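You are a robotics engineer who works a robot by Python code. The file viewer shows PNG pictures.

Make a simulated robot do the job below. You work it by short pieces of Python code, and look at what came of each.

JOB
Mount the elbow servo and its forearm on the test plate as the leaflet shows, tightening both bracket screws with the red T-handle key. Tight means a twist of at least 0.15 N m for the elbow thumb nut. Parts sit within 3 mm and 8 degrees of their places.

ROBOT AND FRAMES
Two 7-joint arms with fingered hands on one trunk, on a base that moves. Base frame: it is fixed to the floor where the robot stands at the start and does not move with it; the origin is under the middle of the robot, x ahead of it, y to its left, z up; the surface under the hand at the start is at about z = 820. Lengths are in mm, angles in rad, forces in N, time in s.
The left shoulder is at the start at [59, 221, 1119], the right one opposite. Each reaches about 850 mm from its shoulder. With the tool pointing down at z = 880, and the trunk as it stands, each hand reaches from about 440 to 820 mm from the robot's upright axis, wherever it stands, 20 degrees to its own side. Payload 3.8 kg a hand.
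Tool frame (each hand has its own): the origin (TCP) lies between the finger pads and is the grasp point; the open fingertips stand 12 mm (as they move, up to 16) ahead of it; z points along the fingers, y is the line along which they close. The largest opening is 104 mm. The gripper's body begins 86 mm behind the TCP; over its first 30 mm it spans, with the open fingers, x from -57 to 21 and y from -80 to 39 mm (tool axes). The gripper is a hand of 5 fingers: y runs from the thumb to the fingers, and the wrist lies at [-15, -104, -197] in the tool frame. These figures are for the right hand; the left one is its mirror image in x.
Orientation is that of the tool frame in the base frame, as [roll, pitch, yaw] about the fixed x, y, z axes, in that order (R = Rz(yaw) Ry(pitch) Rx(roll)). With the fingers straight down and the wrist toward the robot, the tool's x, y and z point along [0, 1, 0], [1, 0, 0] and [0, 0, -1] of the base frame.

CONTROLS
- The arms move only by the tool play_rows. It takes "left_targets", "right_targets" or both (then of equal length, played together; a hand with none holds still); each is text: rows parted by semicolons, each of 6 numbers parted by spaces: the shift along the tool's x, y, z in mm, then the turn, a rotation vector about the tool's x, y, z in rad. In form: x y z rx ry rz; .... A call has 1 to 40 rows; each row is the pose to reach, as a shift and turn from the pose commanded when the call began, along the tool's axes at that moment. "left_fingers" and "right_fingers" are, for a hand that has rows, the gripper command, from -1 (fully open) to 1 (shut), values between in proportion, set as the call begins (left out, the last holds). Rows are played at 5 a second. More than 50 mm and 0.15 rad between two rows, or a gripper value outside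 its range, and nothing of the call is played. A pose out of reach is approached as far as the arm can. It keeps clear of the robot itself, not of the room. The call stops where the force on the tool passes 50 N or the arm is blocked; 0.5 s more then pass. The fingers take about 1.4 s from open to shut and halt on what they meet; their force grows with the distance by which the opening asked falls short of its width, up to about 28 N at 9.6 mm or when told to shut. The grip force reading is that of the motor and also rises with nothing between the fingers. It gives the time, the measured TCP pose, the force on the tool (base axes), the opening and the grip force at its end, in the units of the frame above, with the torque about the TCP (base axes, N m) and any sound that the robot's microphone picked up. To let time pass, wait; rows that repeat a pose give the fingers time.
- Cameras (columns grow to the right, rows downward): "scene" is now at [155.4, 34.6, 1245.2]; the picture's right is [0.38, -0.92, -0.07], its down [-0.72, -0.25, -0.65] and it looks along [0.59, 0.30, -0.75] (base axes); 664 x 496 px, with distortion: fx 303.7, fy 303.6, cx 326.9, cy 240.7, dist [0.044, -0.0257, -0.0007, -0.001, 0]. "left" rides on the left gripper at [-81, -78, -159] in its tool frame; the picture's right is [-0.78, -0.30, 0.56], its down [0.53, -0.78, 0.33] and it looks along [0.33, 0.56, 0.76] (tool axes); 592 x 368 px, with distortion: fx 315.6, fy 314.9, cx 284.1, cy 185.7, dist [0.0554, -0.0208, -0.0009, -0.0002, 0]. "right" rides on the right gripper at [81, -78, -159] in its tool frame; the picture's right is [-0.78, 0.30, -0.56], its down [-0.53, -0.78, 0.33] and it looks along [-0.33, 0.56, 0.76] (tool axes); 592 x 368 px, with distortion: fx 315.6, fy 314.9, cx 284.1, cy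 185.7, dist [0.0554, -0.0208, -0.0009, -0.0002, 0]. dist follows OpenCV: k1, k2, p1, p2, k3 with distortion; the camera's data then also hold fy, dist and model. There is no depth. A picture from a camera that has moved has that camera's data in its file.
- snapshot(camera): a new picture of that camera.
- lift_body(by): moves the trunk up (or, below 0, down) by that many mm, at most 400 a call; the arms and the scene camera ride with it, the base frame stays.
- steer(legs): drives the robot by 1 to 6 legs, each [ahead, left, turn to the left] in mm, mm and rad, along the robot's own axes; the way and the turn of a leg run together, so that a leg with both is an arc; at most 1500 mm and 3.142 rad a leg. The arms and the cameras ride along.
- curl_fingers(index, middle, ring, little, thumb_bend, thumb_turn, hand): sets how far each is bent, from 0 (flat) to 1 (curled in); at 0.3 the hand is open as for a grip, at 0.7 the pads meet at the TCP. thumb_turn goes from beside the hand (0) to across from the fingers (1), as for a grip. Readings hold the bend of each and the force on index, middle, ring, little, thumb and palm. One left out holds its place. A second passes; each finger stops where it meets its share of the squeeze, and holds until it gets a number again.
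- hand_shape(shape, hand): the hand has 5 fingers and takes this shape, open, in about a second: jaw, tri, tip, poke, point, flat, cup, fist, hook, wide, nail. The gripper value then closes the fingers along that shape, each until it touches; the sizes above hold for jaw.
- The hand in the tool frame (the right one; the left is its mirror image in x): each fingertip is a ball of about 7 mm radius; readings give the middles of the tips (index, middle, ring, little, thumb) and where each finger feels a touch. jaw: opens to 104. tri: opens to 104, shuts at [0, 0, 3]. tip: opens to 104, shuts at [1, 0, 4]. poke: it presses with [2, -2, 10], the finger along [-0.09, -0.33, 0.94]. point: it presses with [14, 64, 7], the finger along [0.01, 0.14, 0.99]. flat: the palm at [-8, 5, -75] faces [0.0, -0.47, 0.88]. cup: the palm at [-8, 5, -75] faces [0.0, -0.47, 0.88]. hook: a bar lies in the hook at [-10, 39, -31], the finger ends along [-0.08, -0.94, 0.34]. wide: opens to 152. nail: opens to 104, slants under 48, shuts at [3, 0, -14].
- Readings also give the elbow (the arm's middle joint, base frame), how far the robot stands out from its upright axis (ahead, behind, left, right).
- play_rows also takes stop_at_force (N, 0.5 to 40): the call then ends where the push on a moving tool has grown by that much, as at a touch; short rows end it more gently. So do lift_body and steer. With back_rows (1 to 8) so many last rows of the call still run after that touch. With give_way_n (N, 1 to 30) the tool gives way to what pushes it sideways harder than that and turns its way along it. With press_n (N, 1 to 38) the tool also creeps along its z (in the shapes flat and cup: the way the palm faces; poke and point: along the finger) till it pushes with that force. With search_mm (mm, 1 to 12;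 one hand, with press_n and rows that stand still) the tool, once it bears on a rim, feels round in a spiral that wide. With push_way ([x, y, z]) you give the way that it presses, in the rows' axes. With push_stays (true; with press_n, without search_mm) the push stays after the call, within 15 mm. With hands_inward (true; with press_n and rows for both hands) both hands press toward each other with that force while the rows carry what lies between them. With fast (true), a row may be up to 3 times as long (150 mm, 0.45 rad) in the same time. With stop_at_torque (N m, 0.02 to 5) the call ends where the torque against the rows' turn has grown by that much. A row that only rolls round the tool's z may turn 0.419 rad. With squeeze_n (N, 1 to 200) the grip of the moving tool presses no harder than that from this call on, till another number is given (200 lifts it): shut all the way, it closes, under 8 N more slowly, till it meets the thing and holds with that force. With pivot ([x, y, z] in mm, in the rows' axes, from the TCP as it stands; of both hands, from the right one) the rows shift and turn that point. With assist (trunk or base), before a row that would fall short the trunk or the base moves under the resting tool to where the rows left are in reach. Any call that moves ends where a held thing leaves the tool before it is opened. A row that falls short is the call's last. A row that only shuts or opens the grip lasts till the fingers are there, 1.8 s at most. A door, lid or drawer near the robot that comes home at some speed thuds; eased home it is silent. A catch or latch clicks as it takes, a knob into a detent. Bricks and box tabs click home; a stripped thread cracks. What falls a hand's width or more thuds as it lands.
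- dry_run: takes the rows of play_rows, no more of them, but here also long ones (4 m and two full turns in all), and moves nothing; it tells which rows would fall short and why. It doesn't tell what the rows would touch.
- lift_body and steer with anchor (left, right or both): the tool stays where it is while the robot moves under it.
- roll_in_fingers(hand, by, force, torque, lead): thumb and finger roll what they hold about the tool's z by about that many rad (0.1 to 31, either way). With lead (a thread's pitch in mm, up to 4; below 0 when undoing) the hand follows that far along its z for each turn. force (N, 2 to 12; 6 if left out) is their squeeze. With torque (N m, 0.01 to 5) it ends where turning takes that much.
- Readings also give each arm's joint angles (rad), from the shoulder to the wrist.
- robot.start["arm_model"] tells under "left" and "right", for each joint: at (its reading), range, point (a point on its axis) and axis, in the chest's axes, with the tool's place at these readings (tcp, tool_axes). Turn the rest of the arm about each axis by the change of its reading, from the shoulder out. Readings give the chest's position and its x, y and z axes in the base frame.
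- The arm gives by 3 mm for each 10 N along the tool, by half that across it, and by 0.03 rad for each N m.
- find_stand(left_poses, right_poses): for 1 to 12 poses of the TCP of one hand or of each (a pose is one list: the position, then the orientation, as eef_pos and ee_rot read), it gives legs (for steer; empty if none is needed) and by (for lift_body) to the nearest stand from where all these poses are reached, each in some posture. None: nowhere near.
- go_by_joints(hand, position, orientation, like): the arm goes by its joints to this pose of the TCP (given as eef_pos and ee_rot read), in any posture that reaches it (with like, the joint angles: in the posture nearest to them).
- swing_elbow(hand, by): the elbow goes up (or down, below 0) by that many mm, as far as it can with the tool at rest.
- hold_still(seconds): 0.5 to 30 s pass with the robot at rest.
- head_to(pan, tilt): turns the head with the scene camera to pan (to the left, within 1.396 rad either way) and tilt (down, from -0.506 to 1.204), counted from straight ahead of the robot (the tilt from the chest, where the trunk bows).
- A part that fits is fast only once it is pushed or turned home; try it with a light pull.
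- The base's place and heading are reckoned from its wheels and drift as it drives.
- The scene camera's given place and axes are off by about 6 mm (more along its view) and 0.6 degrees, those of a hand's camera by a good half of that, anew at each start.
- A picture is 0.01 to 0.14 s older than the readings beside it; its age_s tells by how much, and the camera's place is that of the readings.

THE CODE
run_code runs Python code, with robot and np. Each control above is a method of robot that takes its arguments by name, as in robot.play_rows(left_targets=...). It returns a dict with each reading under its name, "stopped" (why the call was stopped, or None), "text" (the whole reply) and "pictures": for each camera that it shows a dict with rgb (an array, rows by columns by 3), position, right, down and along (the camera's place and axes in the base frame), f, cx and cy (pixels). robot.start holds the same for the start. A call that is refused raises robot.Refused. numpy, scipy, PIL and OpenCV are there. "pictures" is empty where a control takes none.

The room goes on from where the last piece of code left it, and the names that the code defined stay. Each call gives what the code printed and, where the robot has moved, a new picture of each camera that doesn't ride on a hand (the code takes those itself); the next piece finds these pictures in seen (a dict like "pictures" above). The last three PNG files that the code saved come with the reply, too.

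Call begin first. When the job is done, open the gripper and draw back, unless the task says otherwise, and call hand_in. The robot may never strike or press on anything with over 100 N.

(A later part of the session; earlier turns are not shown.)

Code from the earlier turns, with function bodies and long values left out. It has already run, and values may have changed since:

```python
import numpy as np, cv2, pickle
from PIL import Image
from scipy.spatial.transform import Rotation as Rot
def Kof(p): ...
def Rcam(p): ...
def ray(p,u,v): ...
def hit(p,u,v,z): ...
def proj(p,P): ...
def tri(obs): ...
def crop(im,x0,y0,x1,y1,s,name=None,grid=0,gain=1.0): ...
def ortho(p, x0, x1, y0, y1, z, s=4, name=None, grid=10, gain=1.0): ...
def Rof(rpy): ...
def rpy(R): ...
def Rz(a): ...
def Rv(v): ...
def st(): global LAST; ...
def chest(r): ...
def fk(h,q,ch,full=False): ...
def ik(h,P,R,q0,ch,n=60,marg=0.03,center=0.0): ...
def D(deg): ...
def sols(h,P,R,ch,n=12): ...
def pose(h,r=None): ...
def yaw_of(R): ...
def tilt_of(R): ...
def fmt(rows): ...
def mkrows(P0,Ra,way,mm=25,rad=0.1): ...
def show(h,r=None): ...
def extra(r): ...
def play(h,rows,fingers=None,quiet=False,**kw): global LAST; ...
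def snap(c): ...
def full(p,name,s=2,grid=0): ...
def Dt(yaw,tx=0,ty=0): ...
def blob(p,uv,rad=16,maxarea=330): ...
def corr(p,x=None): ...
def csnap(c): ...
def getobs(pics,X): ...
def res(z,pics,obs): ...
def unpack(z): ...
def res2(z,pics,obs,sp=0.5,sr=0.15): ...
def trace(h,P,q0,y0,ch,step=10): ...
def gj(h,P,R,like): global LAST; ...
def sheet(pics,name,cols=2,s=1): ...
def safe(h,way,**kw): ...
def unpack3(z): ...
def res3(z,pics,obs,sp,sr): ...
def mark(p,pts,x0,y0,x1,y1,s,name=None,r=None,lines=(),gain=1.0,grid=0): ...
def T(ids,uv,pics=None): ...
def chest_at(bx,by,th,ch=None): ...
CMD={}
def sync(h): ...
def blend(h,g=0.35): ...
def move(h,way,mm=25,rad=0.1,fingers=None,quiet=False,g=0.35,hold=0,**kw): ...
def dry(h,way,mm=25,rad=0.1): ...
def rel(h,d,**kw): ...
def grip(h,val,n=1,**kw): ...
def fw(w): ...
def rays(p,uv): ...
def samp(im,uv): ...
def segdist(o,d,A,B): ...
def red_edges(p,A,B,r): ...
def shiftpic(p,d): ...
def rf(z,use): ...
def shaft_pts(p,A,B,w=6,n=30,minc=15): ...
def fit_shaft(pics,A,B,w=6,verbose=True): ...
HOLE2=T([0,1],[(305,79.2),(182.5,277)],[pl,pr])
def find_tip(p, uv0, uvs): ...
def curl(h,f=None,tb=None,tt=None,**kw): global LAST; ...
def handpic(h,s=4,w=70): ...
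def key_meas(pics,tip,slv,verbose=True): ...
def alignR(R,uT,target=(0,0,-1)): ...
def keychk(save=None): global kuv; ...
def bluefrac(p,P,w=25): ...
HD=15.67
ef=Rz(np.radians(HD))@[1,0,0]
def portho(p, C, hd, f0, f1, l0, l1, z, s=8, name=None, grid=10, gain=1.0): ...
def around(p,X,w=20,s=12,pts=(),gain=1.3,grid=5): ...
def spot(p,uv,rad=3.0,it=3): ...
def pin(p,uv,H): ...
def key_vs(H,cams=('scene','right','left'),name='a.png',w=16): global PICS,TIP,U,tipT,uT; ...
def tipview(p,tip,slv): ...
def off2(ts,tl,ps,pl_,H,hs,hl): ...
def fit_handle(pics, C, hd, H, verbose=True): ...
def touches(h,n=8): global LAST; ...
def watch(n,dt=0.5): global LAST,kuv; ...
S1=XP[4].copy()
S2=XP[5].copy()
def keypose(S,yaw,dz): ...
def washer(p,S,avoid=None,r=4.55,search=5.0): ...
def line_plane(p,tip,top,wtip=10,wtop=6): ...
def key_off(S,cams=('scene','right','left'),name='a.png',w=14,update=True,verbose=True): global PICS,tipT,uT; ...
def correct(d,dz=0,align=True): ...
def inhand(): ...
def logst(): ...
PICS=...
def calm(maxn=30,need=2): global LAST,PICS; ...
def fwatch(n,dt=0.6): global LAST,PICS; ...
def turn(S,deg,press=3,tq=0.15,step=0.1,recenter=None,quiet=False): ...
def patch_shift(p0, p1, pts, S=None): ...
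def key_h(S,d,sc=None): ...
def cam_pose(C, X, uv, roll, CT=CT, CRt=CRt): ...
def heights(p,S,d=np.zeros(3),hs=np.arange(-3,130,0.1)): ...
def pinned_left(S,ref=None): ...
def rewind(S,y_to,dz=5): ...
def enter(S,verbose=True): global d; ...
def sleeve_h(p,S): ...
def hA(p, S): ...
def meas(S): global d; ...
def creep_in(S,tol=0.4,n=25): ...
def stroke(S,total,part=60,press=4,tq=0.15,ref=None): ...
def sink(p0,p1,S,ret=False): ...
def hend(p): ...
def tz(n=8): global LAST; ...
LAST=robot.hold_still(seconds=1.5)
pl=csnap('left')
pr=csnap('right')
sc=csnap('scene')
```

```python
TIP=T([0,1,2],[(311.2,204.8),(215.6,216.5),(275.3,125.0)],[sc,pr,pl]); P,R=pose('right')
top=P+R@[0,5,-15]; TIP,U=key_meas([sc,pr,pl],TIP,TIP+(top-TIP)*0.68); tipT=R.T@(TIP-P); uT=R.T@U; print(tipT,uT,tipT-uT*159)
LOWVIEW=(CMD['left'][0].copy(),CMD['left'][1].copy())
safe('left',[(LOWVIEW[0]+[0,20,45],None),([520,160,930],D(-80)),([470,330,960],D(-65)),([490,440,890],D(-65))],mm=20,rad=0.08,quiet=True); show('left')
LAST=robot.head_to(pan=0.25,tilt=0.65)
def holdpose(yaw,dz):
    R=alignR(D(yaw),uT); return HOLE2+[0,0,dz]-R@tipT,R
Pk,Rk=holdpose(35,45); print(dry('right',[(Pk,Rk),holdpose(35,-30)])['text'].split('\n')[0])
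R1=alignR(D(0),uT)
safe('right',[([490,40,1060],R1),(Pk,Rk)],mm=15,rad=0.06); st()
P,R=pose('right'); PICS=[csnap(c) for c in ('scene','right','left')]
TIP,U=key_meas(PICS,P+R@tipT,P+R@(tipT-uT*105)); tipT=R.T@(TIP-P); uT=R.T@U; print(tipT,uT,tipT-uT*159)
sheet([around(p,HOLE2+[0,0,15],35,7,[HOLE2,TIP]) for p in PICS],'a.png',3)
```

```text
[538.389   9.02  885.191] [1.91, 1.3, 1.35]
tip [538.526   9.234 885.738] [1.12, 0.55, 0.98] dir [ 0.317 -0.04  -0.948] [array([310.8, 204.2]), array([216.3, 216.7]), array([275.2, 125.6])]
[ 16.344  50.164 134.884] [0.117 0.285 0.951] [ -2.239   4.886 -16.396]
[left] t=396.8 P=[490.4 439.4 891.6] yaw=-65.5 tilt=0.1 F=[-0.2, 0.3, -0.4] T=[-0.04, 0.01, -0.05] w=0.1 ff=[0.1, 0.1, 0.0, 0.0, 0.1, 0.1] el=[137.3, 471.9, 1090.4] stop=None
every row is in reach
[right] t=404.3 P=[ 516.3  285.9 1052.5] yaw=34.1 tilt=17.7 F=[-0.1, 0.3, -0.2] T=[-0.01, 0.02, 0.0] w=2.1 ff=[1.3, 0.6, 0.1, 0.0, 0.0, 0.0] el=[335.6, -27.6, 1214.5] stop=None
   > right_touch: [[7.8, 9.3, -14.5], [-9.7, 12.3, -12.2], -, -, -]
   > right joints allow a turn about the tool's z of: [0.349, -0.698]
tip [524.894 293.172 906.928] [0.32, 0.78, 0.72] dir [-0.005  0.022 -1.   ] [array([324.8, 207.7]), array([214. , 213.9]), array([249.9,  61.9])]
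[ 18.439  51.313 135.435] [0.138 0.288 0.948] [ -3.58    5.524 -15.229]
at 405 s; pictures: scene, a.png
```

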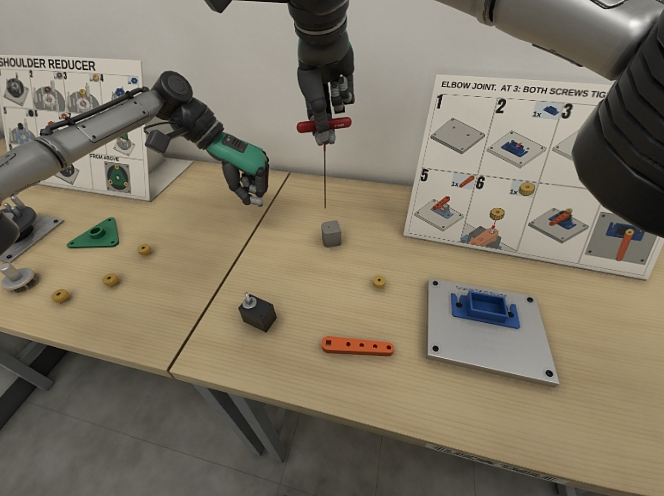

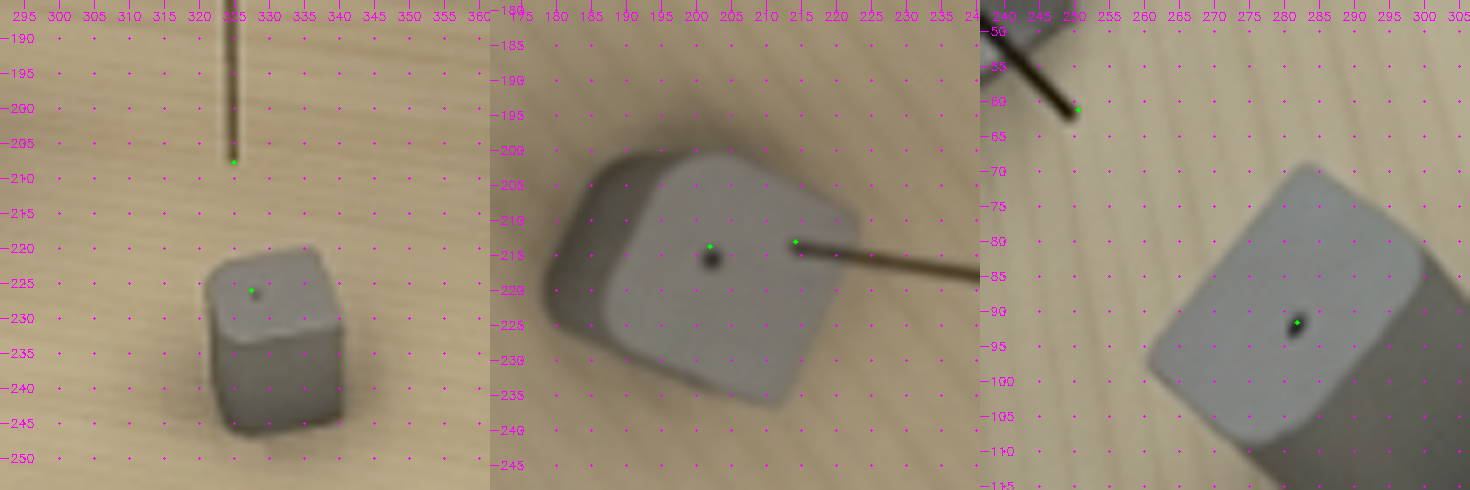

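```python
def holder_ref():
    global HREF
    HREF={}
    for c in ('scene','left'):
        p=csnap(c); HREF[c]=(p,spot(p,proj(p,HOLE2)[0],rad=3.0 if c=='scene' else 4.0))
def holder_off(name=None):
    global tipT,uT,PICS
    P,R=pose('right');tip=P+R@tipT;top=P+R@(tipT-uT*105);A=[];b=[];Ns=[];PICS=[];out=[]
    if tip[2]<HOLE2[2]: tip=tip+(R@uT)*(HOLE2[2]-tip[2])/(R@uT)[2]
    for c in ('scene','left'):
        p=csnap(c);p0,h0=HREF[c];k=p0['f']/((HOLE2-p0['position'])@p0['along']);up=proj(p0,HOLE2+[0,0,10])[0]-proj(p0,HOLE2)[0];up/=np.linalg.norm(up);nn=np.array([-up[1],up[0]])
        X,Y=np.meshgrid(np.arange(-45,46.),np.arange(-45,46.));q=np.c_[X.ravel(),Y.ravel()];m=(np.linalg.norm(q,axis=1)<26*k)&~((np.abs(q@nn)<3+5*k)&(q@up>-3-3*k))
        h=h0+patch_shift(p0,p,h0+q[m],HOLE2);pp=pin(p,h,HOLE2);N=line_plane(p,tip,top)[0]
        A.append(N[:2]/np.linalg.norm(N[:2]));b.append(N@(pp['position']-HOLE2)/np.linalg.norm(N[:2]));Ns.append(N);PICS.append(pp);out.append(around(pp,HOLE2,14,17,[HOLE2]))
    dd=np.linalg.solve(np.array(A),np.array(b));u=np.cross(*Ns);u/=np.linalg.norm(u);u*=-np.sign(u[2]);tz_=(P+R@tipT)[2]
    tipT=R.T@(np.r_[HOLE2[:2]+dd,HOLE2[2]]+u*(tz_-HOLE2[2])/u[2]-P);uT=R.T@u
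    dt=dd+u[:2]*max(tz_-HOLE2[2],0)/u[2]
    print('   hole off',dt.round(2),'dir',u[:2],'tip dz',round(tz_-HOLE2[2],1),'Fz',LAST['right_force'][2])
    if name: sheet(out,name,2)
    return np.r_[dt,0],tz_-HOLE2[2]
def to_hole():
    dd,dz=holder_off(); correct(dd,15-dz); dd,dz=holder_off()
    for i in range(12):
        e=np.linalg.norm(dd)
        if e<0.55 and dz<6: return dd,dz
        correct(dd*(0.6 if e<2 else 0.9),np.clip(4.5-dz,-7,3),align=False); dd,dz=holder_off()
    return dd,dz
holder_ref(); dd,dz=to_hole()
if np.linalg.norm(dd)<0.6:
    rel('right',-dd*0.5+[0,0,-dz-5],mm=2.5,g=0,stop_at_force=2.5)
holder_off('a.png'); crop(csnap('right'),170,150,370,300,4,'b.png')
```

```text
hole off [-2.08  4.77] dir [-0.     0.023] tip dz 46.0 Fz -0.5
   hole off [-0.81  0.2 ] dir [-0.006  0.004] tip dz 14.6 Fz -1.0
   hole off [-0.2   1.12] dir [-0.007  0.004] tip dz 7.0 Fz 0.2
   hole off [ 0.63 -0.5 ] dir [-0.007  0.006] tip dz 4.7 Fz 0.4
   hole off [ 0.5  -0.23] dir [-0.003  0.001] tip dz 4.8 Fz -0.2
[right] t=410.5 P=[ 518.   282.5 1001.3] yaw=33.8 tilt=18.7 F=[0.3, -0.8, 0.3] T=[-0.02, 0.01, -0.02] w=2.1 ff=[0.1, 0.0, 0.1, 0.0, 0.0, 0.1] el=[342.4, -28.6, 1194.5] stop=None
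   > right joints allow a turn about the tool's z of: [0.349, -0.698]
   hole off [-0.53  1.02] dir [-0.012  0.005] tip dz -5.3 Fz 0.3
at 411 s; pictures: scene, a.png, b.png
```

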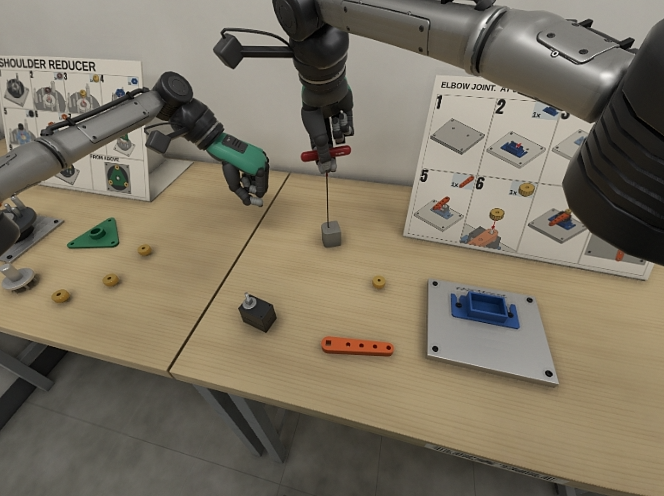

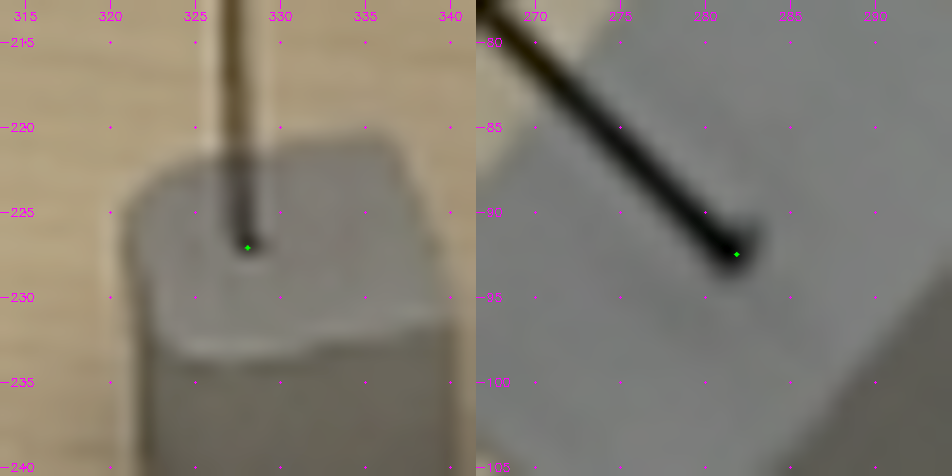

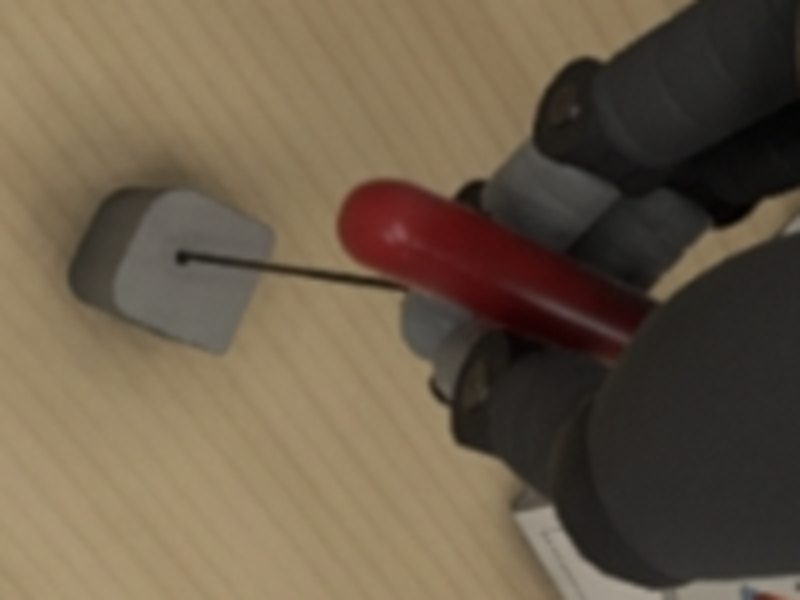

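```python
rel('right',[0,0,22],mm=4,g=0); st()
def tip_by_left(H):
    global tipT
    P,R=pose('right');p=PICS[-1];e,c,t=tipview(p,P+R@tipT,P+R@(tipT-uT*70));o,dr=ray(p,*e);u=R@uT;A_=P+R@tipT
    s=np.linalg.lstsq(np.c_[u,-dr],o-A_,rcond=None)[0];tipT=tipT+uT*s[0];print('   tip moved along the shaft by',round(s[0],1),e.round(1))
holder_off(); tip_by_left(HOLE2); dd,dz=holder_off('a.png'); print(tipT)
def to_hole(n=25):
    dd,dz=holder_off()
    for i in range(n):
        e=np.linalg.norm(dd)
        if dz<-3: return dd,dz
        if e<0.45 or (dz<0.5 and e<0.8): step=-1.5 if dz<4 else max(2.5-dz,-7)
        else: step=np.clip(2.5-dz,-7,3)*0.7
        correct(dd*(0.5 if e<2 else 0.9),step,align=False); dd,dz=holder_off()
    return dd,dz
dd,dz=to_hole(); show('right'); holder_off('a.png'); crop(csnap('right'),170,150,370,300,4,'b.png')
```

```text
[right] t=412.2 P=[ 519.4  283.1 1023.5] yaw=33.9 tilt=18.8 F=[0.6, -0.4, -0.6] T=[-0.02, 0.03, -0.01] w=0.0 ff=[0.2, 0.0, 0.0, 0.0, 0.2, 0.1] el=[337.5, -28.6, 1204.1] stop=None
   > right joints allow a turn about the tool's z of: [0.349, -0.698]
   hole off [-1.82  8.88] dir [-0.01  0.05] tip dz 16.9 Fz -0.2
   tip moved along the shaft by -4.5 [268.7  85.8]
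   hole off [-1.78  8.66] dir [-0.01  0.05] tip dz 21.4 Fz -0.2
[ 28.19   53.899 128.5  ]
   hole off [-1.77  8.65] dir [-0.01  0.05] tip dz 21.4 Fz -0.2
   hole off [-0.69  0.59] dir [-0.011  0.052] tip dz 17.4 Fz 0.0
   hole off [-0.39  0.05] dir [-0.011  0.051] tip dz 11.8 Fz -0.2
   hole off [-0.47  0.05] dir [-0.012  0.051] tip dz 5.9 Fz -0.4
   hole off [-0.81  0.3 ] dir [-0.012  0.05 ] tip dz 3.9 Fz 0.2
   hole off [-0.26 -0.28] dir [-0.012  0.051] tip dz 2.4 Fz 0.4
   hole off [-0.01  0.06] dir [-0.012  0.051] tip dz -0.7 Fz -0.1
   hole off [0.18 0.31] dir [-0.013  0.051] tip dz -0.9 Fz 0.1
   hole off [0.05 0.01] dir [-0.011  0.051] tip dz -3.6 Fz 0.5
[right] t=418.2 P=[520.2 274.4 998.5] yaw=33.9 tilt=18.8 F=[-0.2, 0.0, 0.5] T=[0.03, 0.02, -0.03] w=0.0 ff=[0.3, 0.0, 0.0, 0.0, 0.2, 0.0] el=[348.6, -40.7, 1192.8] stop=None
   hole off [0.05 0.01] dir [-0.011  0.051] tip dz -3.6 Fz 0.5
at 418 s; pictures: scene, a.png, b.png
```

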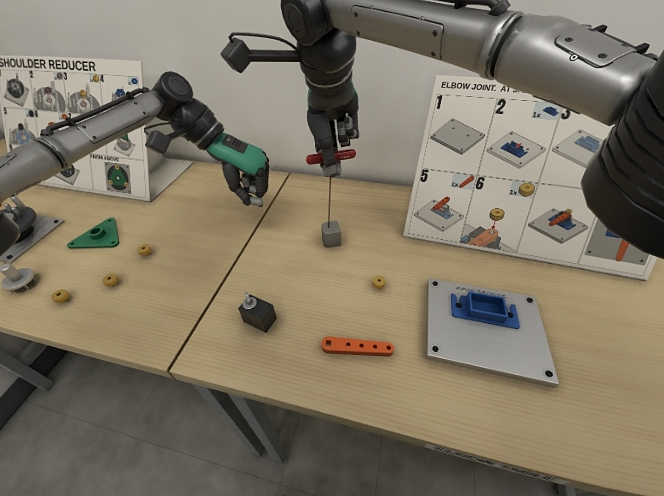

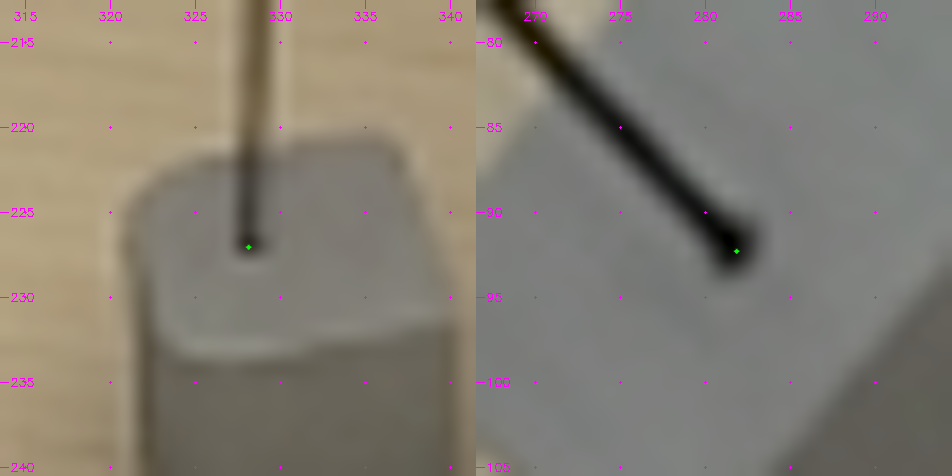

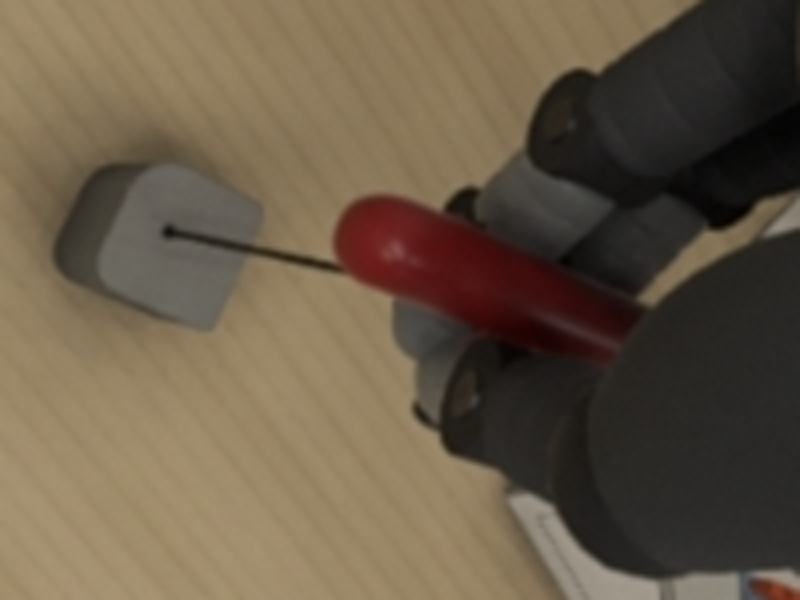

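```python
P,R=pose('right'); u=R@uT; rel('right',u*4,mm=2,g=0,quiet=True); dd,dz=holder_off()
correct(np.zeros(3),-2,align=True); dd,dz=holder_off()
for i in range(3):
    correct(dd*0.5,max(-7,-29-dz),align=False); dd,dz=holder_off()
show('right'); pl=csnap('left'); pr=csnap('right')
C_,R_,_,_=fit_handle([pr,csnap('scene')],HOLE2+[0,0,128],yaw_of(pose('right')[1])+90,HOLE2)
sheet([crop(pl,130,0,330,140,3.5),crop(pr,170,150,370,300,3.5)],'a.png')
```

```text
hole off [0.56 0.07] dir [-0.012  0.05 ] tip dz -6.8 Fz 0.0
   hole off [0.52 0.37] dir [ 0.001 -0.001] tip dz -8.3 Fz -0.5
   hole off [0.63 0.24] dir [ 0.001 -0.002] tip dz -17.1 Fz -1.1
   hole off [ 0.04 -0.01] dir [0.005 0.   ] tip dz -21.7 Fz -0.4
   hole off [-0.01 -0.08] dir [-0.001  0.001] tip dz -29.0 Fz -0.1
[right] t=422.7 P=[518.8 281.5 973.6] yaw=33.1 tilt=20.6 F=[-0.5, 0.0, -0.1] T=[0.01, 0.01, -0.01] w=0.0 ff=[0.4, 0.1, 0.1, 0.1, 0.3, 0.0] el=[341.1, -20.0, 1173.8] stop=None
handle [539.017 297.086 979.502] 138.2 [24, 58] 1.3
at 423 s; pictures: scene, a.png
```

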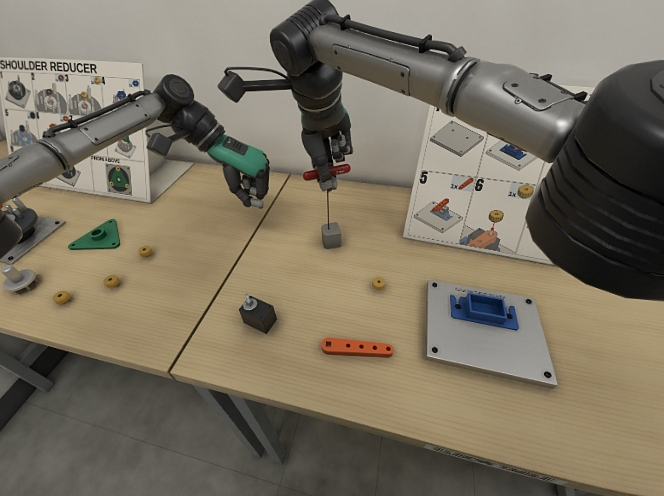

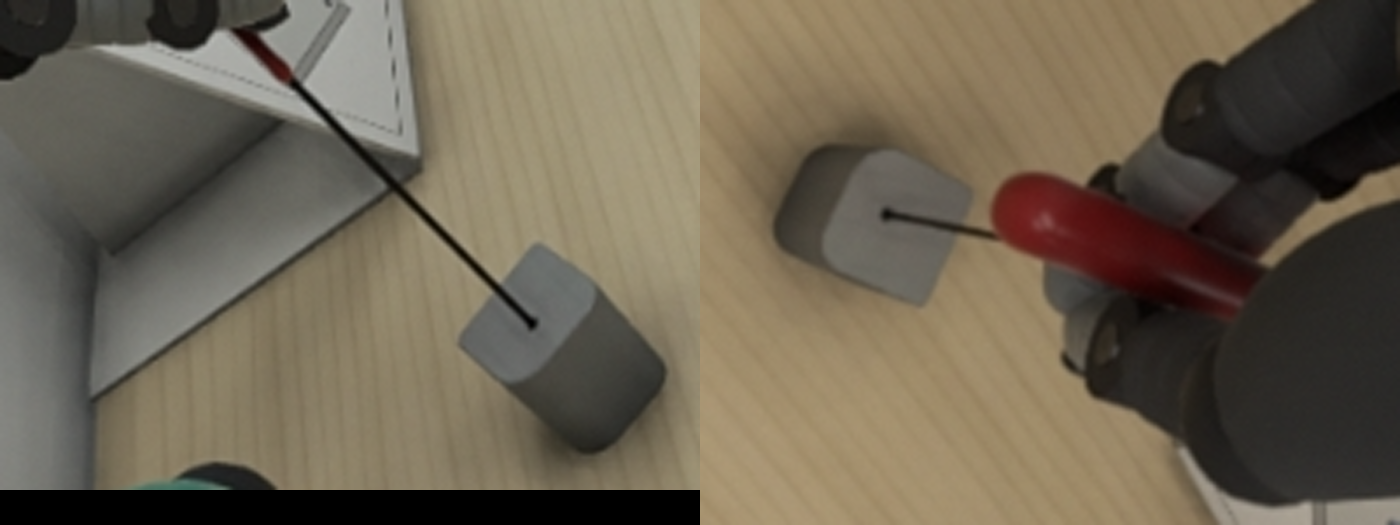

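```python
def zon(p,uv,H):
    o,dr=ray(p,*uv); s=np.linalg.lstsq(np.c_[[0,0,1.],-dr],o-H,rcond=None)[0]; return H[2]+s[0]
z=zon(pl,(213.2,22.6),HOLE2); print('sleeve end z',z)
if z<953:
    grip('right',fw(12),n=2,quiet=True); p1=csnap('left'); grip('right',fw(30),n=2,quiet=True); grip('right',fw(55),n=2); p2=csnap('left'); pr=csnap('right')
    sheet([crop(p1,130,0,330,140,3.5),crop(p2,130,0,330,140,3.5),crop(pr,170,150,370,330,3.5)],'a.png')
```

```text
sleeve end z 946.0843748359603
[right] t=425.9 P=[519.1 281.3 973.9] yaw=33.2 tilt=20.6 F=[-1.0, -0.5, 0.6] T=[0.01, -0.02, 0.01] w=54.1 ff=[0.0, 0.1, 0.0, 0.0, 0.0, 0.1] el=[340.4, -21.4, 1175.6] stop=None
   > left_mean force: [0.01, 0.09, -0.07]
   > right_mean force: [0.08, -0.18, 0.02]
   > right joints allow a turn about the tool's z of: [0.175, -0.698]
at 426 s; pictures: scene, a.png
```

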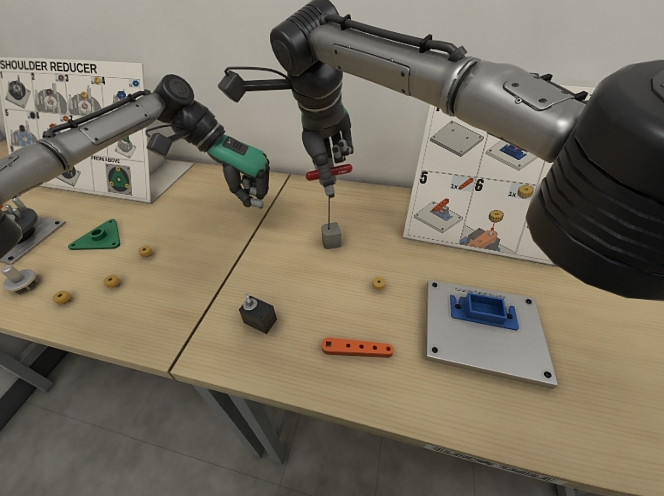

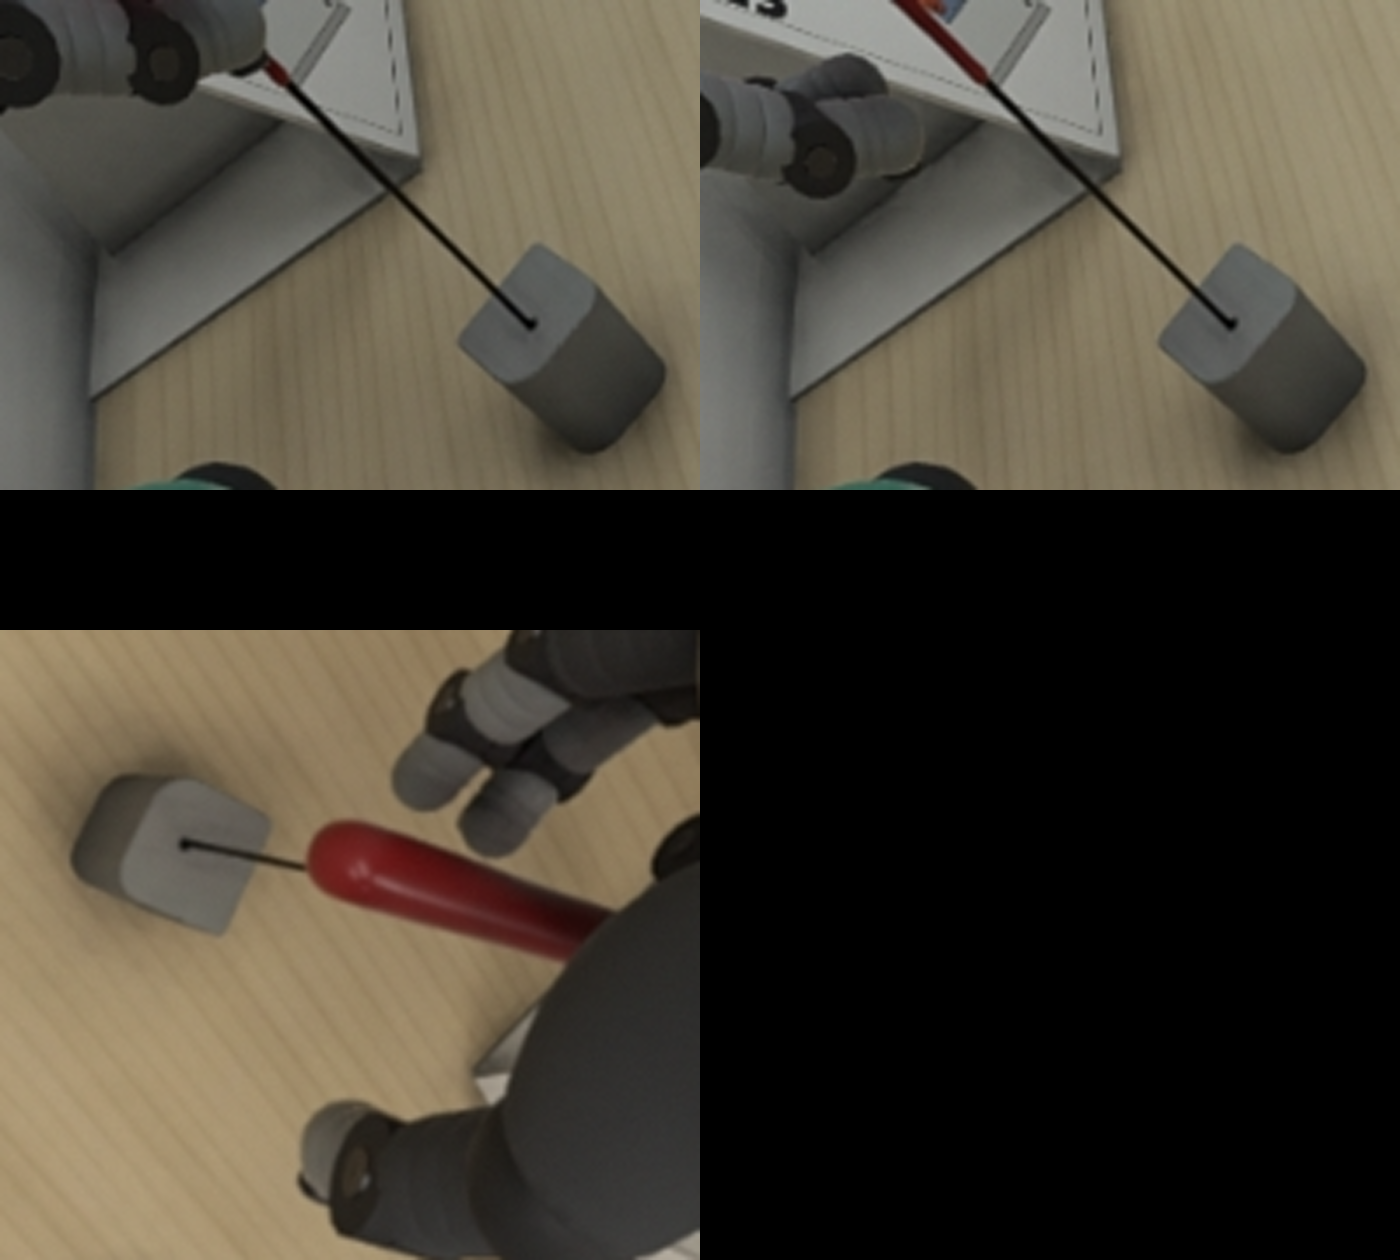

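```python
P,R=CMD['right']; move('right',[(P-R[:,2]*30+[0,0,15],None),([520,280,1075],D(30))],mm=12,rad=0.06,quiet=True)
safe('right',[([500,-230,1060],D(45))],mm=35,quiet=True); show('right')
LAST=robot.head_to(pan=-0.05,tilt=0.75); CH=chest(LAST)
SM=(S1+S2)/2
def lookpose(X,az,dist,z,uv,roll):
    C=X-dist*np.array([np.cos(np.radians(az)),np.sin(np.radians(az)),0]);C[2]=z
    P,R=cam_pose(C,X,uv,roll); q,e,el=ik('left',P,R,[1.0,0.5,-1.2,1.7,1.0,-0.5,-1.0],CH,center=0.1); _,_,pts,_=fk('left',q,CH,True)
    box=[P+R@np.array([x,y,z]) for x in(-28,58) for y in(-52,41) for z in(-129,-12)]
    print(az,roll,'C',C.round(),'TCP',P.round(),'q',q.round(2),round(e,1),'el',el.round(),'wrist',pts[5].round(),'box zmin',np.min(box,0)[2].round(),'max fwd',max((b-SM)@ef for b in box).round())
    return P,R
FV=lookpose(SM,HD,105,868,(460,186),0)
lookpose(SM,HD,105,868,(460,186),-15);
```

```text
[right] t=432.1 P=[ 500.5 -229.8 1060.8] yaw=44.9 tilt=0.3 F=[-0.6, 0.9, -0.3] T=[0.0, -0.03, -0.01] w=54.1 ff=[0.0, 0.0, 0.0, 0.0, 0.0, 0.0] el=[178.9, -483.7, 1146.4] stop=None
15.67 0 C [393. -43. 868.] TCP [563.  43. 908.] q [ 0.42 -0.09 -0.9   1.68 -0.98 -0.84  0.05] 0.0 el [ 97. 202. 867.] wrist [347.   6. 953.] box zmin 868.0 max fwd 100.0
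15.67 -15 C [393. -43. 868.] TCP [553.  63. 896.] q [ 0.25 -0.16 -0.77  1.71 -1.19 -0.71  0.3 ] 0.1 el [ 57. 175. 859.] wrist [337.  21. 935.] box zmin 852.0 max fwd 96.0
at 433 s; pictures: scene
```

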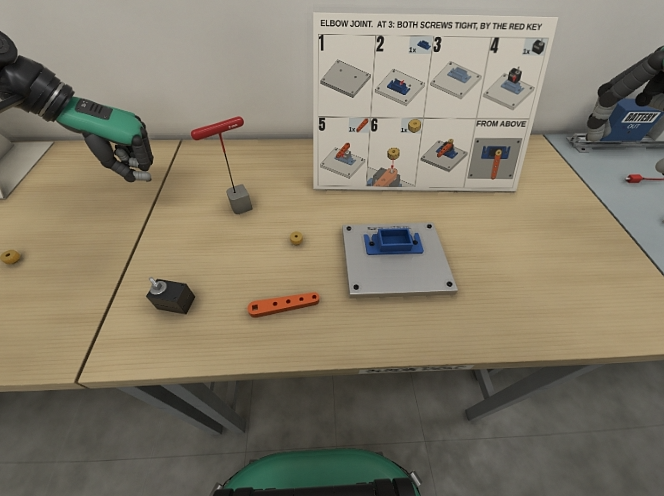

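```python
def staged(h,P1,R1,n=4,mm=15,rad=0.07,elmin=950):
    P0,Ra=CMD[h];w=Rot.from_matrix(R1@Ra.T).as_rotvec()
    for k in range(1,n+1):
        if not safe(h,[(P0+(P1-P0)*k/n,Rv(w*k/n)@Ra)],mm=mm,rad=rad,quiet=True,stop_at_force=10): return False
        print('  ',LAST[h+'_eef_pos'],'el',LAST[h+'_elbow'],LAST[h+'_joint angles'],LAST['stopped'])
        if LAST['stopped'] or LAST[h+'_elbow'][2]<elmin: return False
    return True
safe('left',[([400,420,940],D(-55)),([400,200,940],D(-45)),([470,70,940],D(-30))],mm=25,quiet=True); show('left')
ok=staged('left',FV[0]+[0,0,40],FV[1],4)
```

```text
[left] t=437.7 P=[472.6  68.5 940.1] yaw=-30.1 tilt=0.3 F=[0.8, 0.3, -0.2] T=[0.04, 0.01, 0.0] w=0.1 ff=[0.0, 0.0, 0.0, 0.1, 0.0, 0.1] el=[216.4, 411.9, 1100.5] stop=None
   [495.1, 64.9, 942.0] el [229.5, 396.3, 1106.2] [1.599, 0.443, -1.508, 1.955, 0.763, -1.211, 0.749] None
   [517.1, 55.8, 943.6] el [244.7, 369.6, 1109.1] [1.623, 0.34, -1.634, 1.95, 0.433, -1.295, 0.836] None
   [539.7, 49.2, 945.0] el [260.7, 341.0, 1106.5] [1.62, 0.223, -1.758, 1.88, 0.127, -1.396, 0.874] None
   [563.0, 43.9, 946.3] el [268.1, 309.0, 1102.8] [1.614, 0.103, -1.909, 1.749, -0.138, -1.478, 0.902] None
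at 443 s; pictures: scene
```

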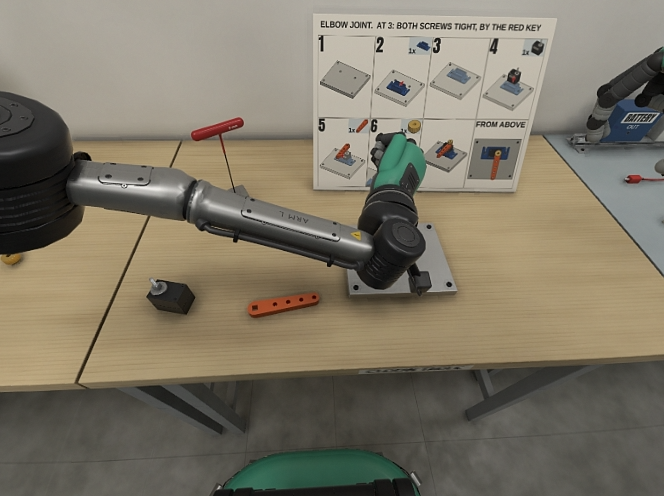

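```python
st(); f1=csnap('left')
safe('left',[(FV[0],FV[1])],mm=5,stop_at_force=4); st(); f2=csnap('left'); print(f2['position'])
def up(im): return np.ascontiguousarray(np.rot90(im,-1))
sheet([up(around(p,S+[0,0,1],24,14,gain=1.8)) for p in (f1,f2) for S in (S1,S2)],'a.png'); Image.fromarray(up(crop(f2,330,0,592,368,3,gain=1.3))).save('b.png')
```

```text
[left] t=445.9 P=[563.   44.  907.4] yaw=-42.4 tilt=67.7 F=[0.4, 0.6, 0.8] T=[0.05, -0.01, 0.02] w=0.1 ff=[0.0, 0.0, 0.0, 0.0, 0.1, 0.2] el=[269.0, 303.4, 1079.5] stop=None
   > left joints allow a turn about the tool's z of: [2.443, -1.396]
[393.685 -44.24  870.635]
Traceback (most recent call last):
  File "code98", line 5, in <module>
    sheet([up(around(p,S+[0,0,1],24,14,gain=1.8)) for p in (f1,f2) for S in (S1,S2)],'a.png'); Image.fromarray(up(crop(f2,330,0,592,368,3,gain=1.3))).save('b.png')
              ~~~~~~^^^^^^^^^^^^^^^^^^^^^^^^^^^^
  File "code56", line 9, in around
    uv=proj(p,X)[0]; return mark(p,pts,uv[0]-w,uv[1]-w,uv[0]+w,uv[1]+w,s,gain=gain,grid=grid)
                            ~~~~^^^^^^^^^^^^^^^^^^^^^^^^^^^^^^^^^^^^^^^^^^^^^^^^^^^^^^^^^^^^^
  File "code19", line 4, in mark
    c=crop(p,x0,y0,x1,y1,s,None,grid,gain)
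cv2.error: OpenCV(4.12.0) /io/opencv/modules/imgproc/src/resize.cpp:4208: error: (-215:Assertion failed) !ssize.empty() in function 'resize'
at 446 s; pictures: scene
```

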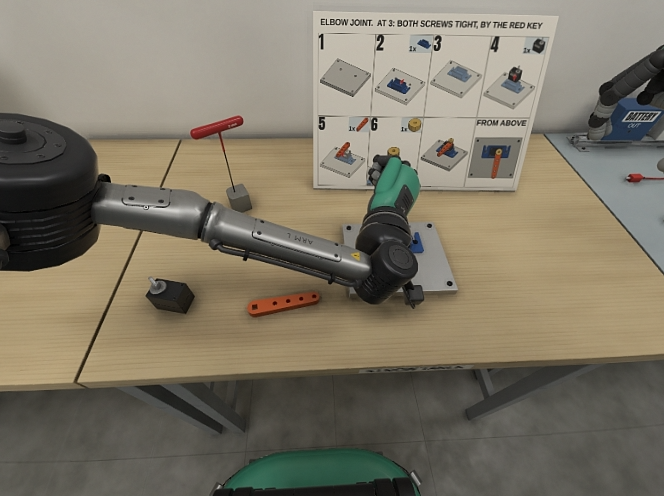

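```python
sheet([up(around(f2,S+[0,0,1],28,12,gain=1.8)) for S in (S1,S2)],'a.png'); Image.fromarray(up(crop(f2,370,0,592,368,4,gain=1.3))).save('b.png')
```

```text
at 446 s; pictures: a.png, b.png
```

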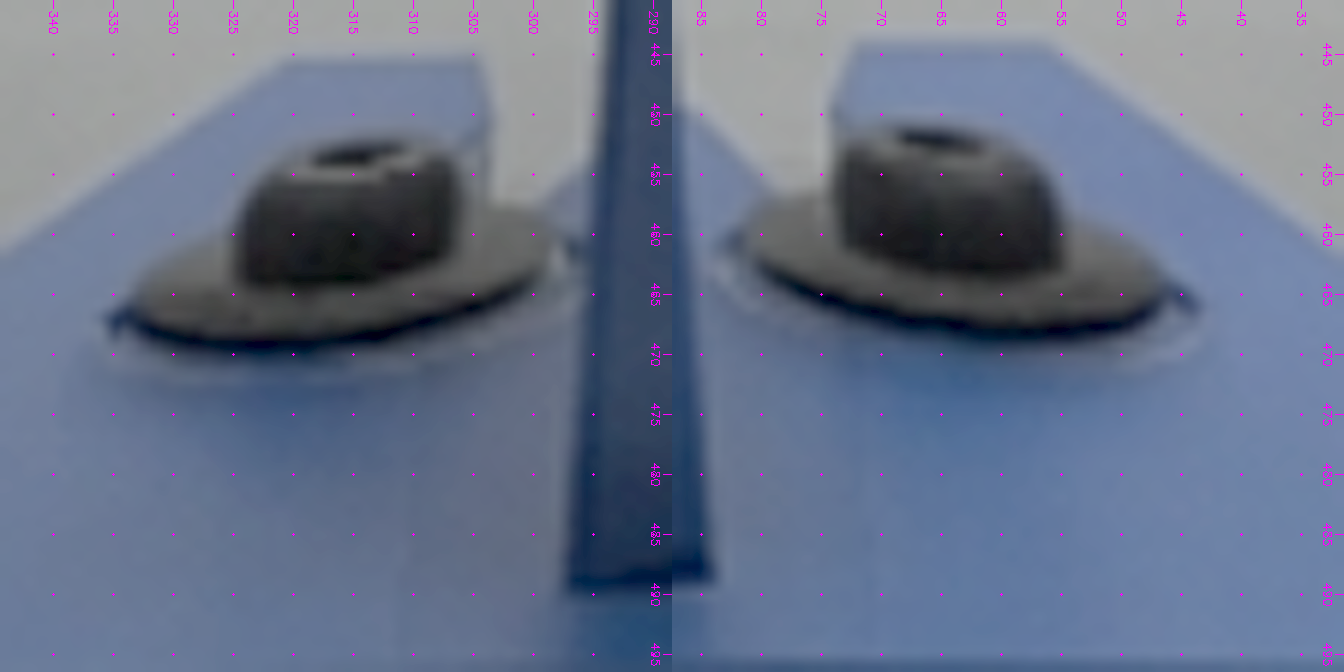

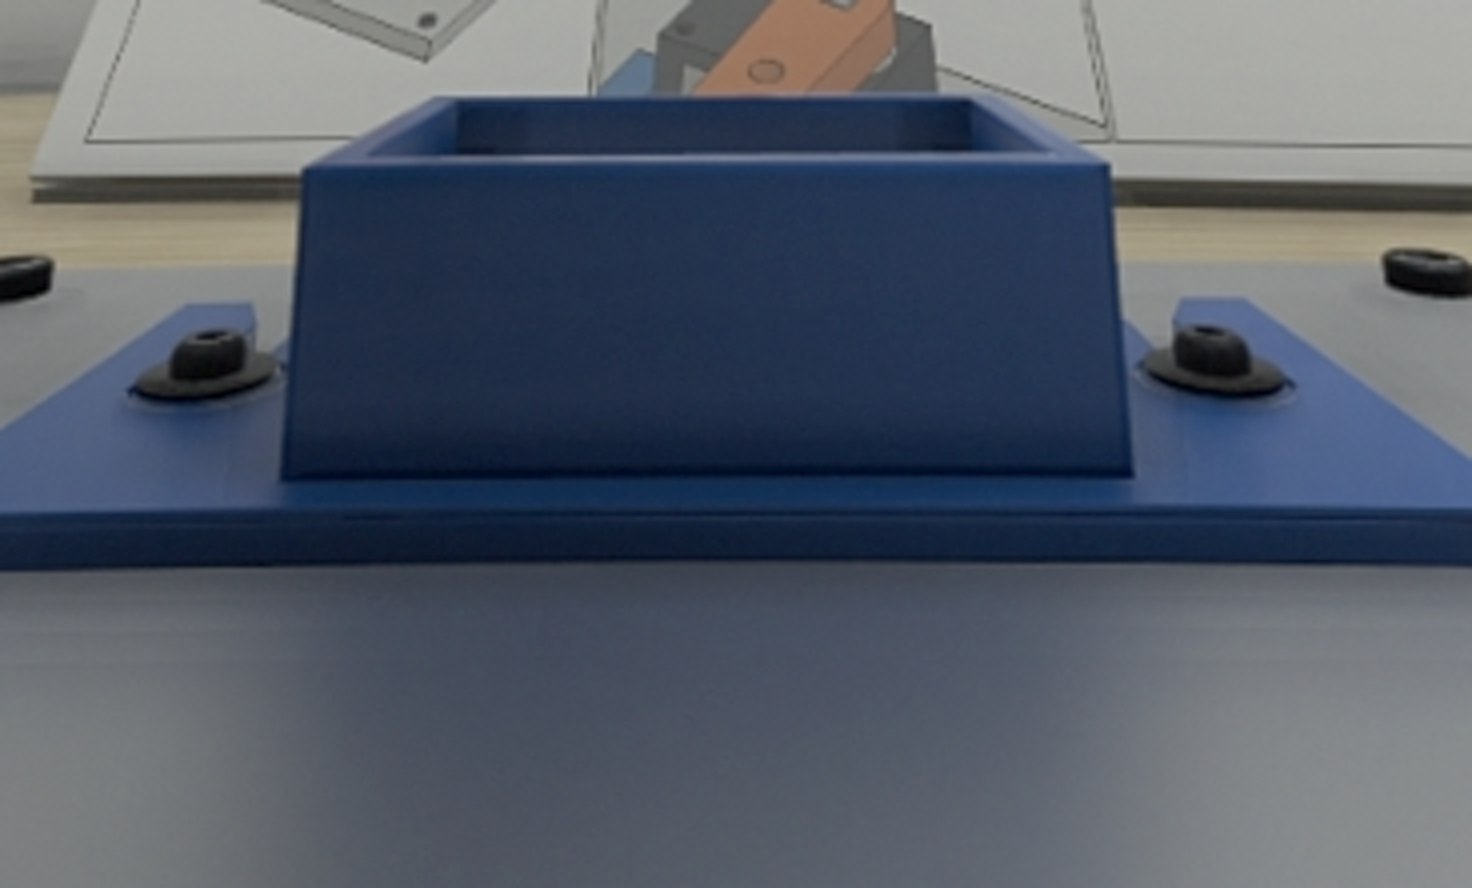

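```python
CH=chest(LAST); SOCK={}
def sockpose(S): return lookpose(S+[0,0,3],HD,52,899,(548,150),0)
def socket_pic(S,n=4):
    ps=[]
    for i in range(n): st(); ps.append(csnap('left'))
    p=dict(ps[0]); p['rgb']=np.mean([q['rgb'].astype(float) for q in ps],0).round().astype(np.uint8); return p
rel('left',[0,0,30],mm=10,quiet=True)
out=[]
for nm,S in (('S1',S1),('S2',S2)):
    P,R=sockpose(S)
    if not staged('left',P+[0,0,25],R,1): break
    safe('left',[(P,R)],mm=5,stop_at_force=4,quiet=True); print(LAST['stopped'])
    SOCK[nm]=socket_pic(S); out.append(portho(SOCK[nm],S,HD,-8,8,-8,8,839.3,40,grid=2,gain=2.2))
    rel('left',[0,0,25],mm=10,quiet=True)
sheet(out,'a.png'); sheet([up(around(SOCK[k],S+[0,0,2],40,8,gain=2.0,grid=0)) for k,S in (('S1',S1),('S2',S2))],'b.png')
```

```text
15.67 0 C [434.   8. 899.] TCP [594. 113. 868.] q [ 0.72  0.02 -0.9   1.59 -0.39 -1.15 -0.01] 0.0 el [163. 258. 904.] wrist [414.  63. 990.] box zmin 846.0 max fwd 174.0
   [595.0, 113.4, 893.8] el [256.8, 341.1, 1102.2] [1.597, 0.229, -1.794, 1.621, 0.243, -1.239, 0.78] None
None
15.67 0 C [454. -65. 899.] TCP [615.  40. 868.] q [ 0.84 -0.16 -1.    1.33 -0.44 -1.17  0.12] 0.0 el [197. 210. 931.] wrist [434. -11. 990.] box zmin 846.0 max fwd 174.0
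   [615.4, 41.1, 893.6] el [278.6, 270.6, 1088.9] [1.56, -0.024, -1.766, 1.368, 0.271, -1.257, 0.75] None
None
at 464 s; pictures: scene, a.png, b.png
```

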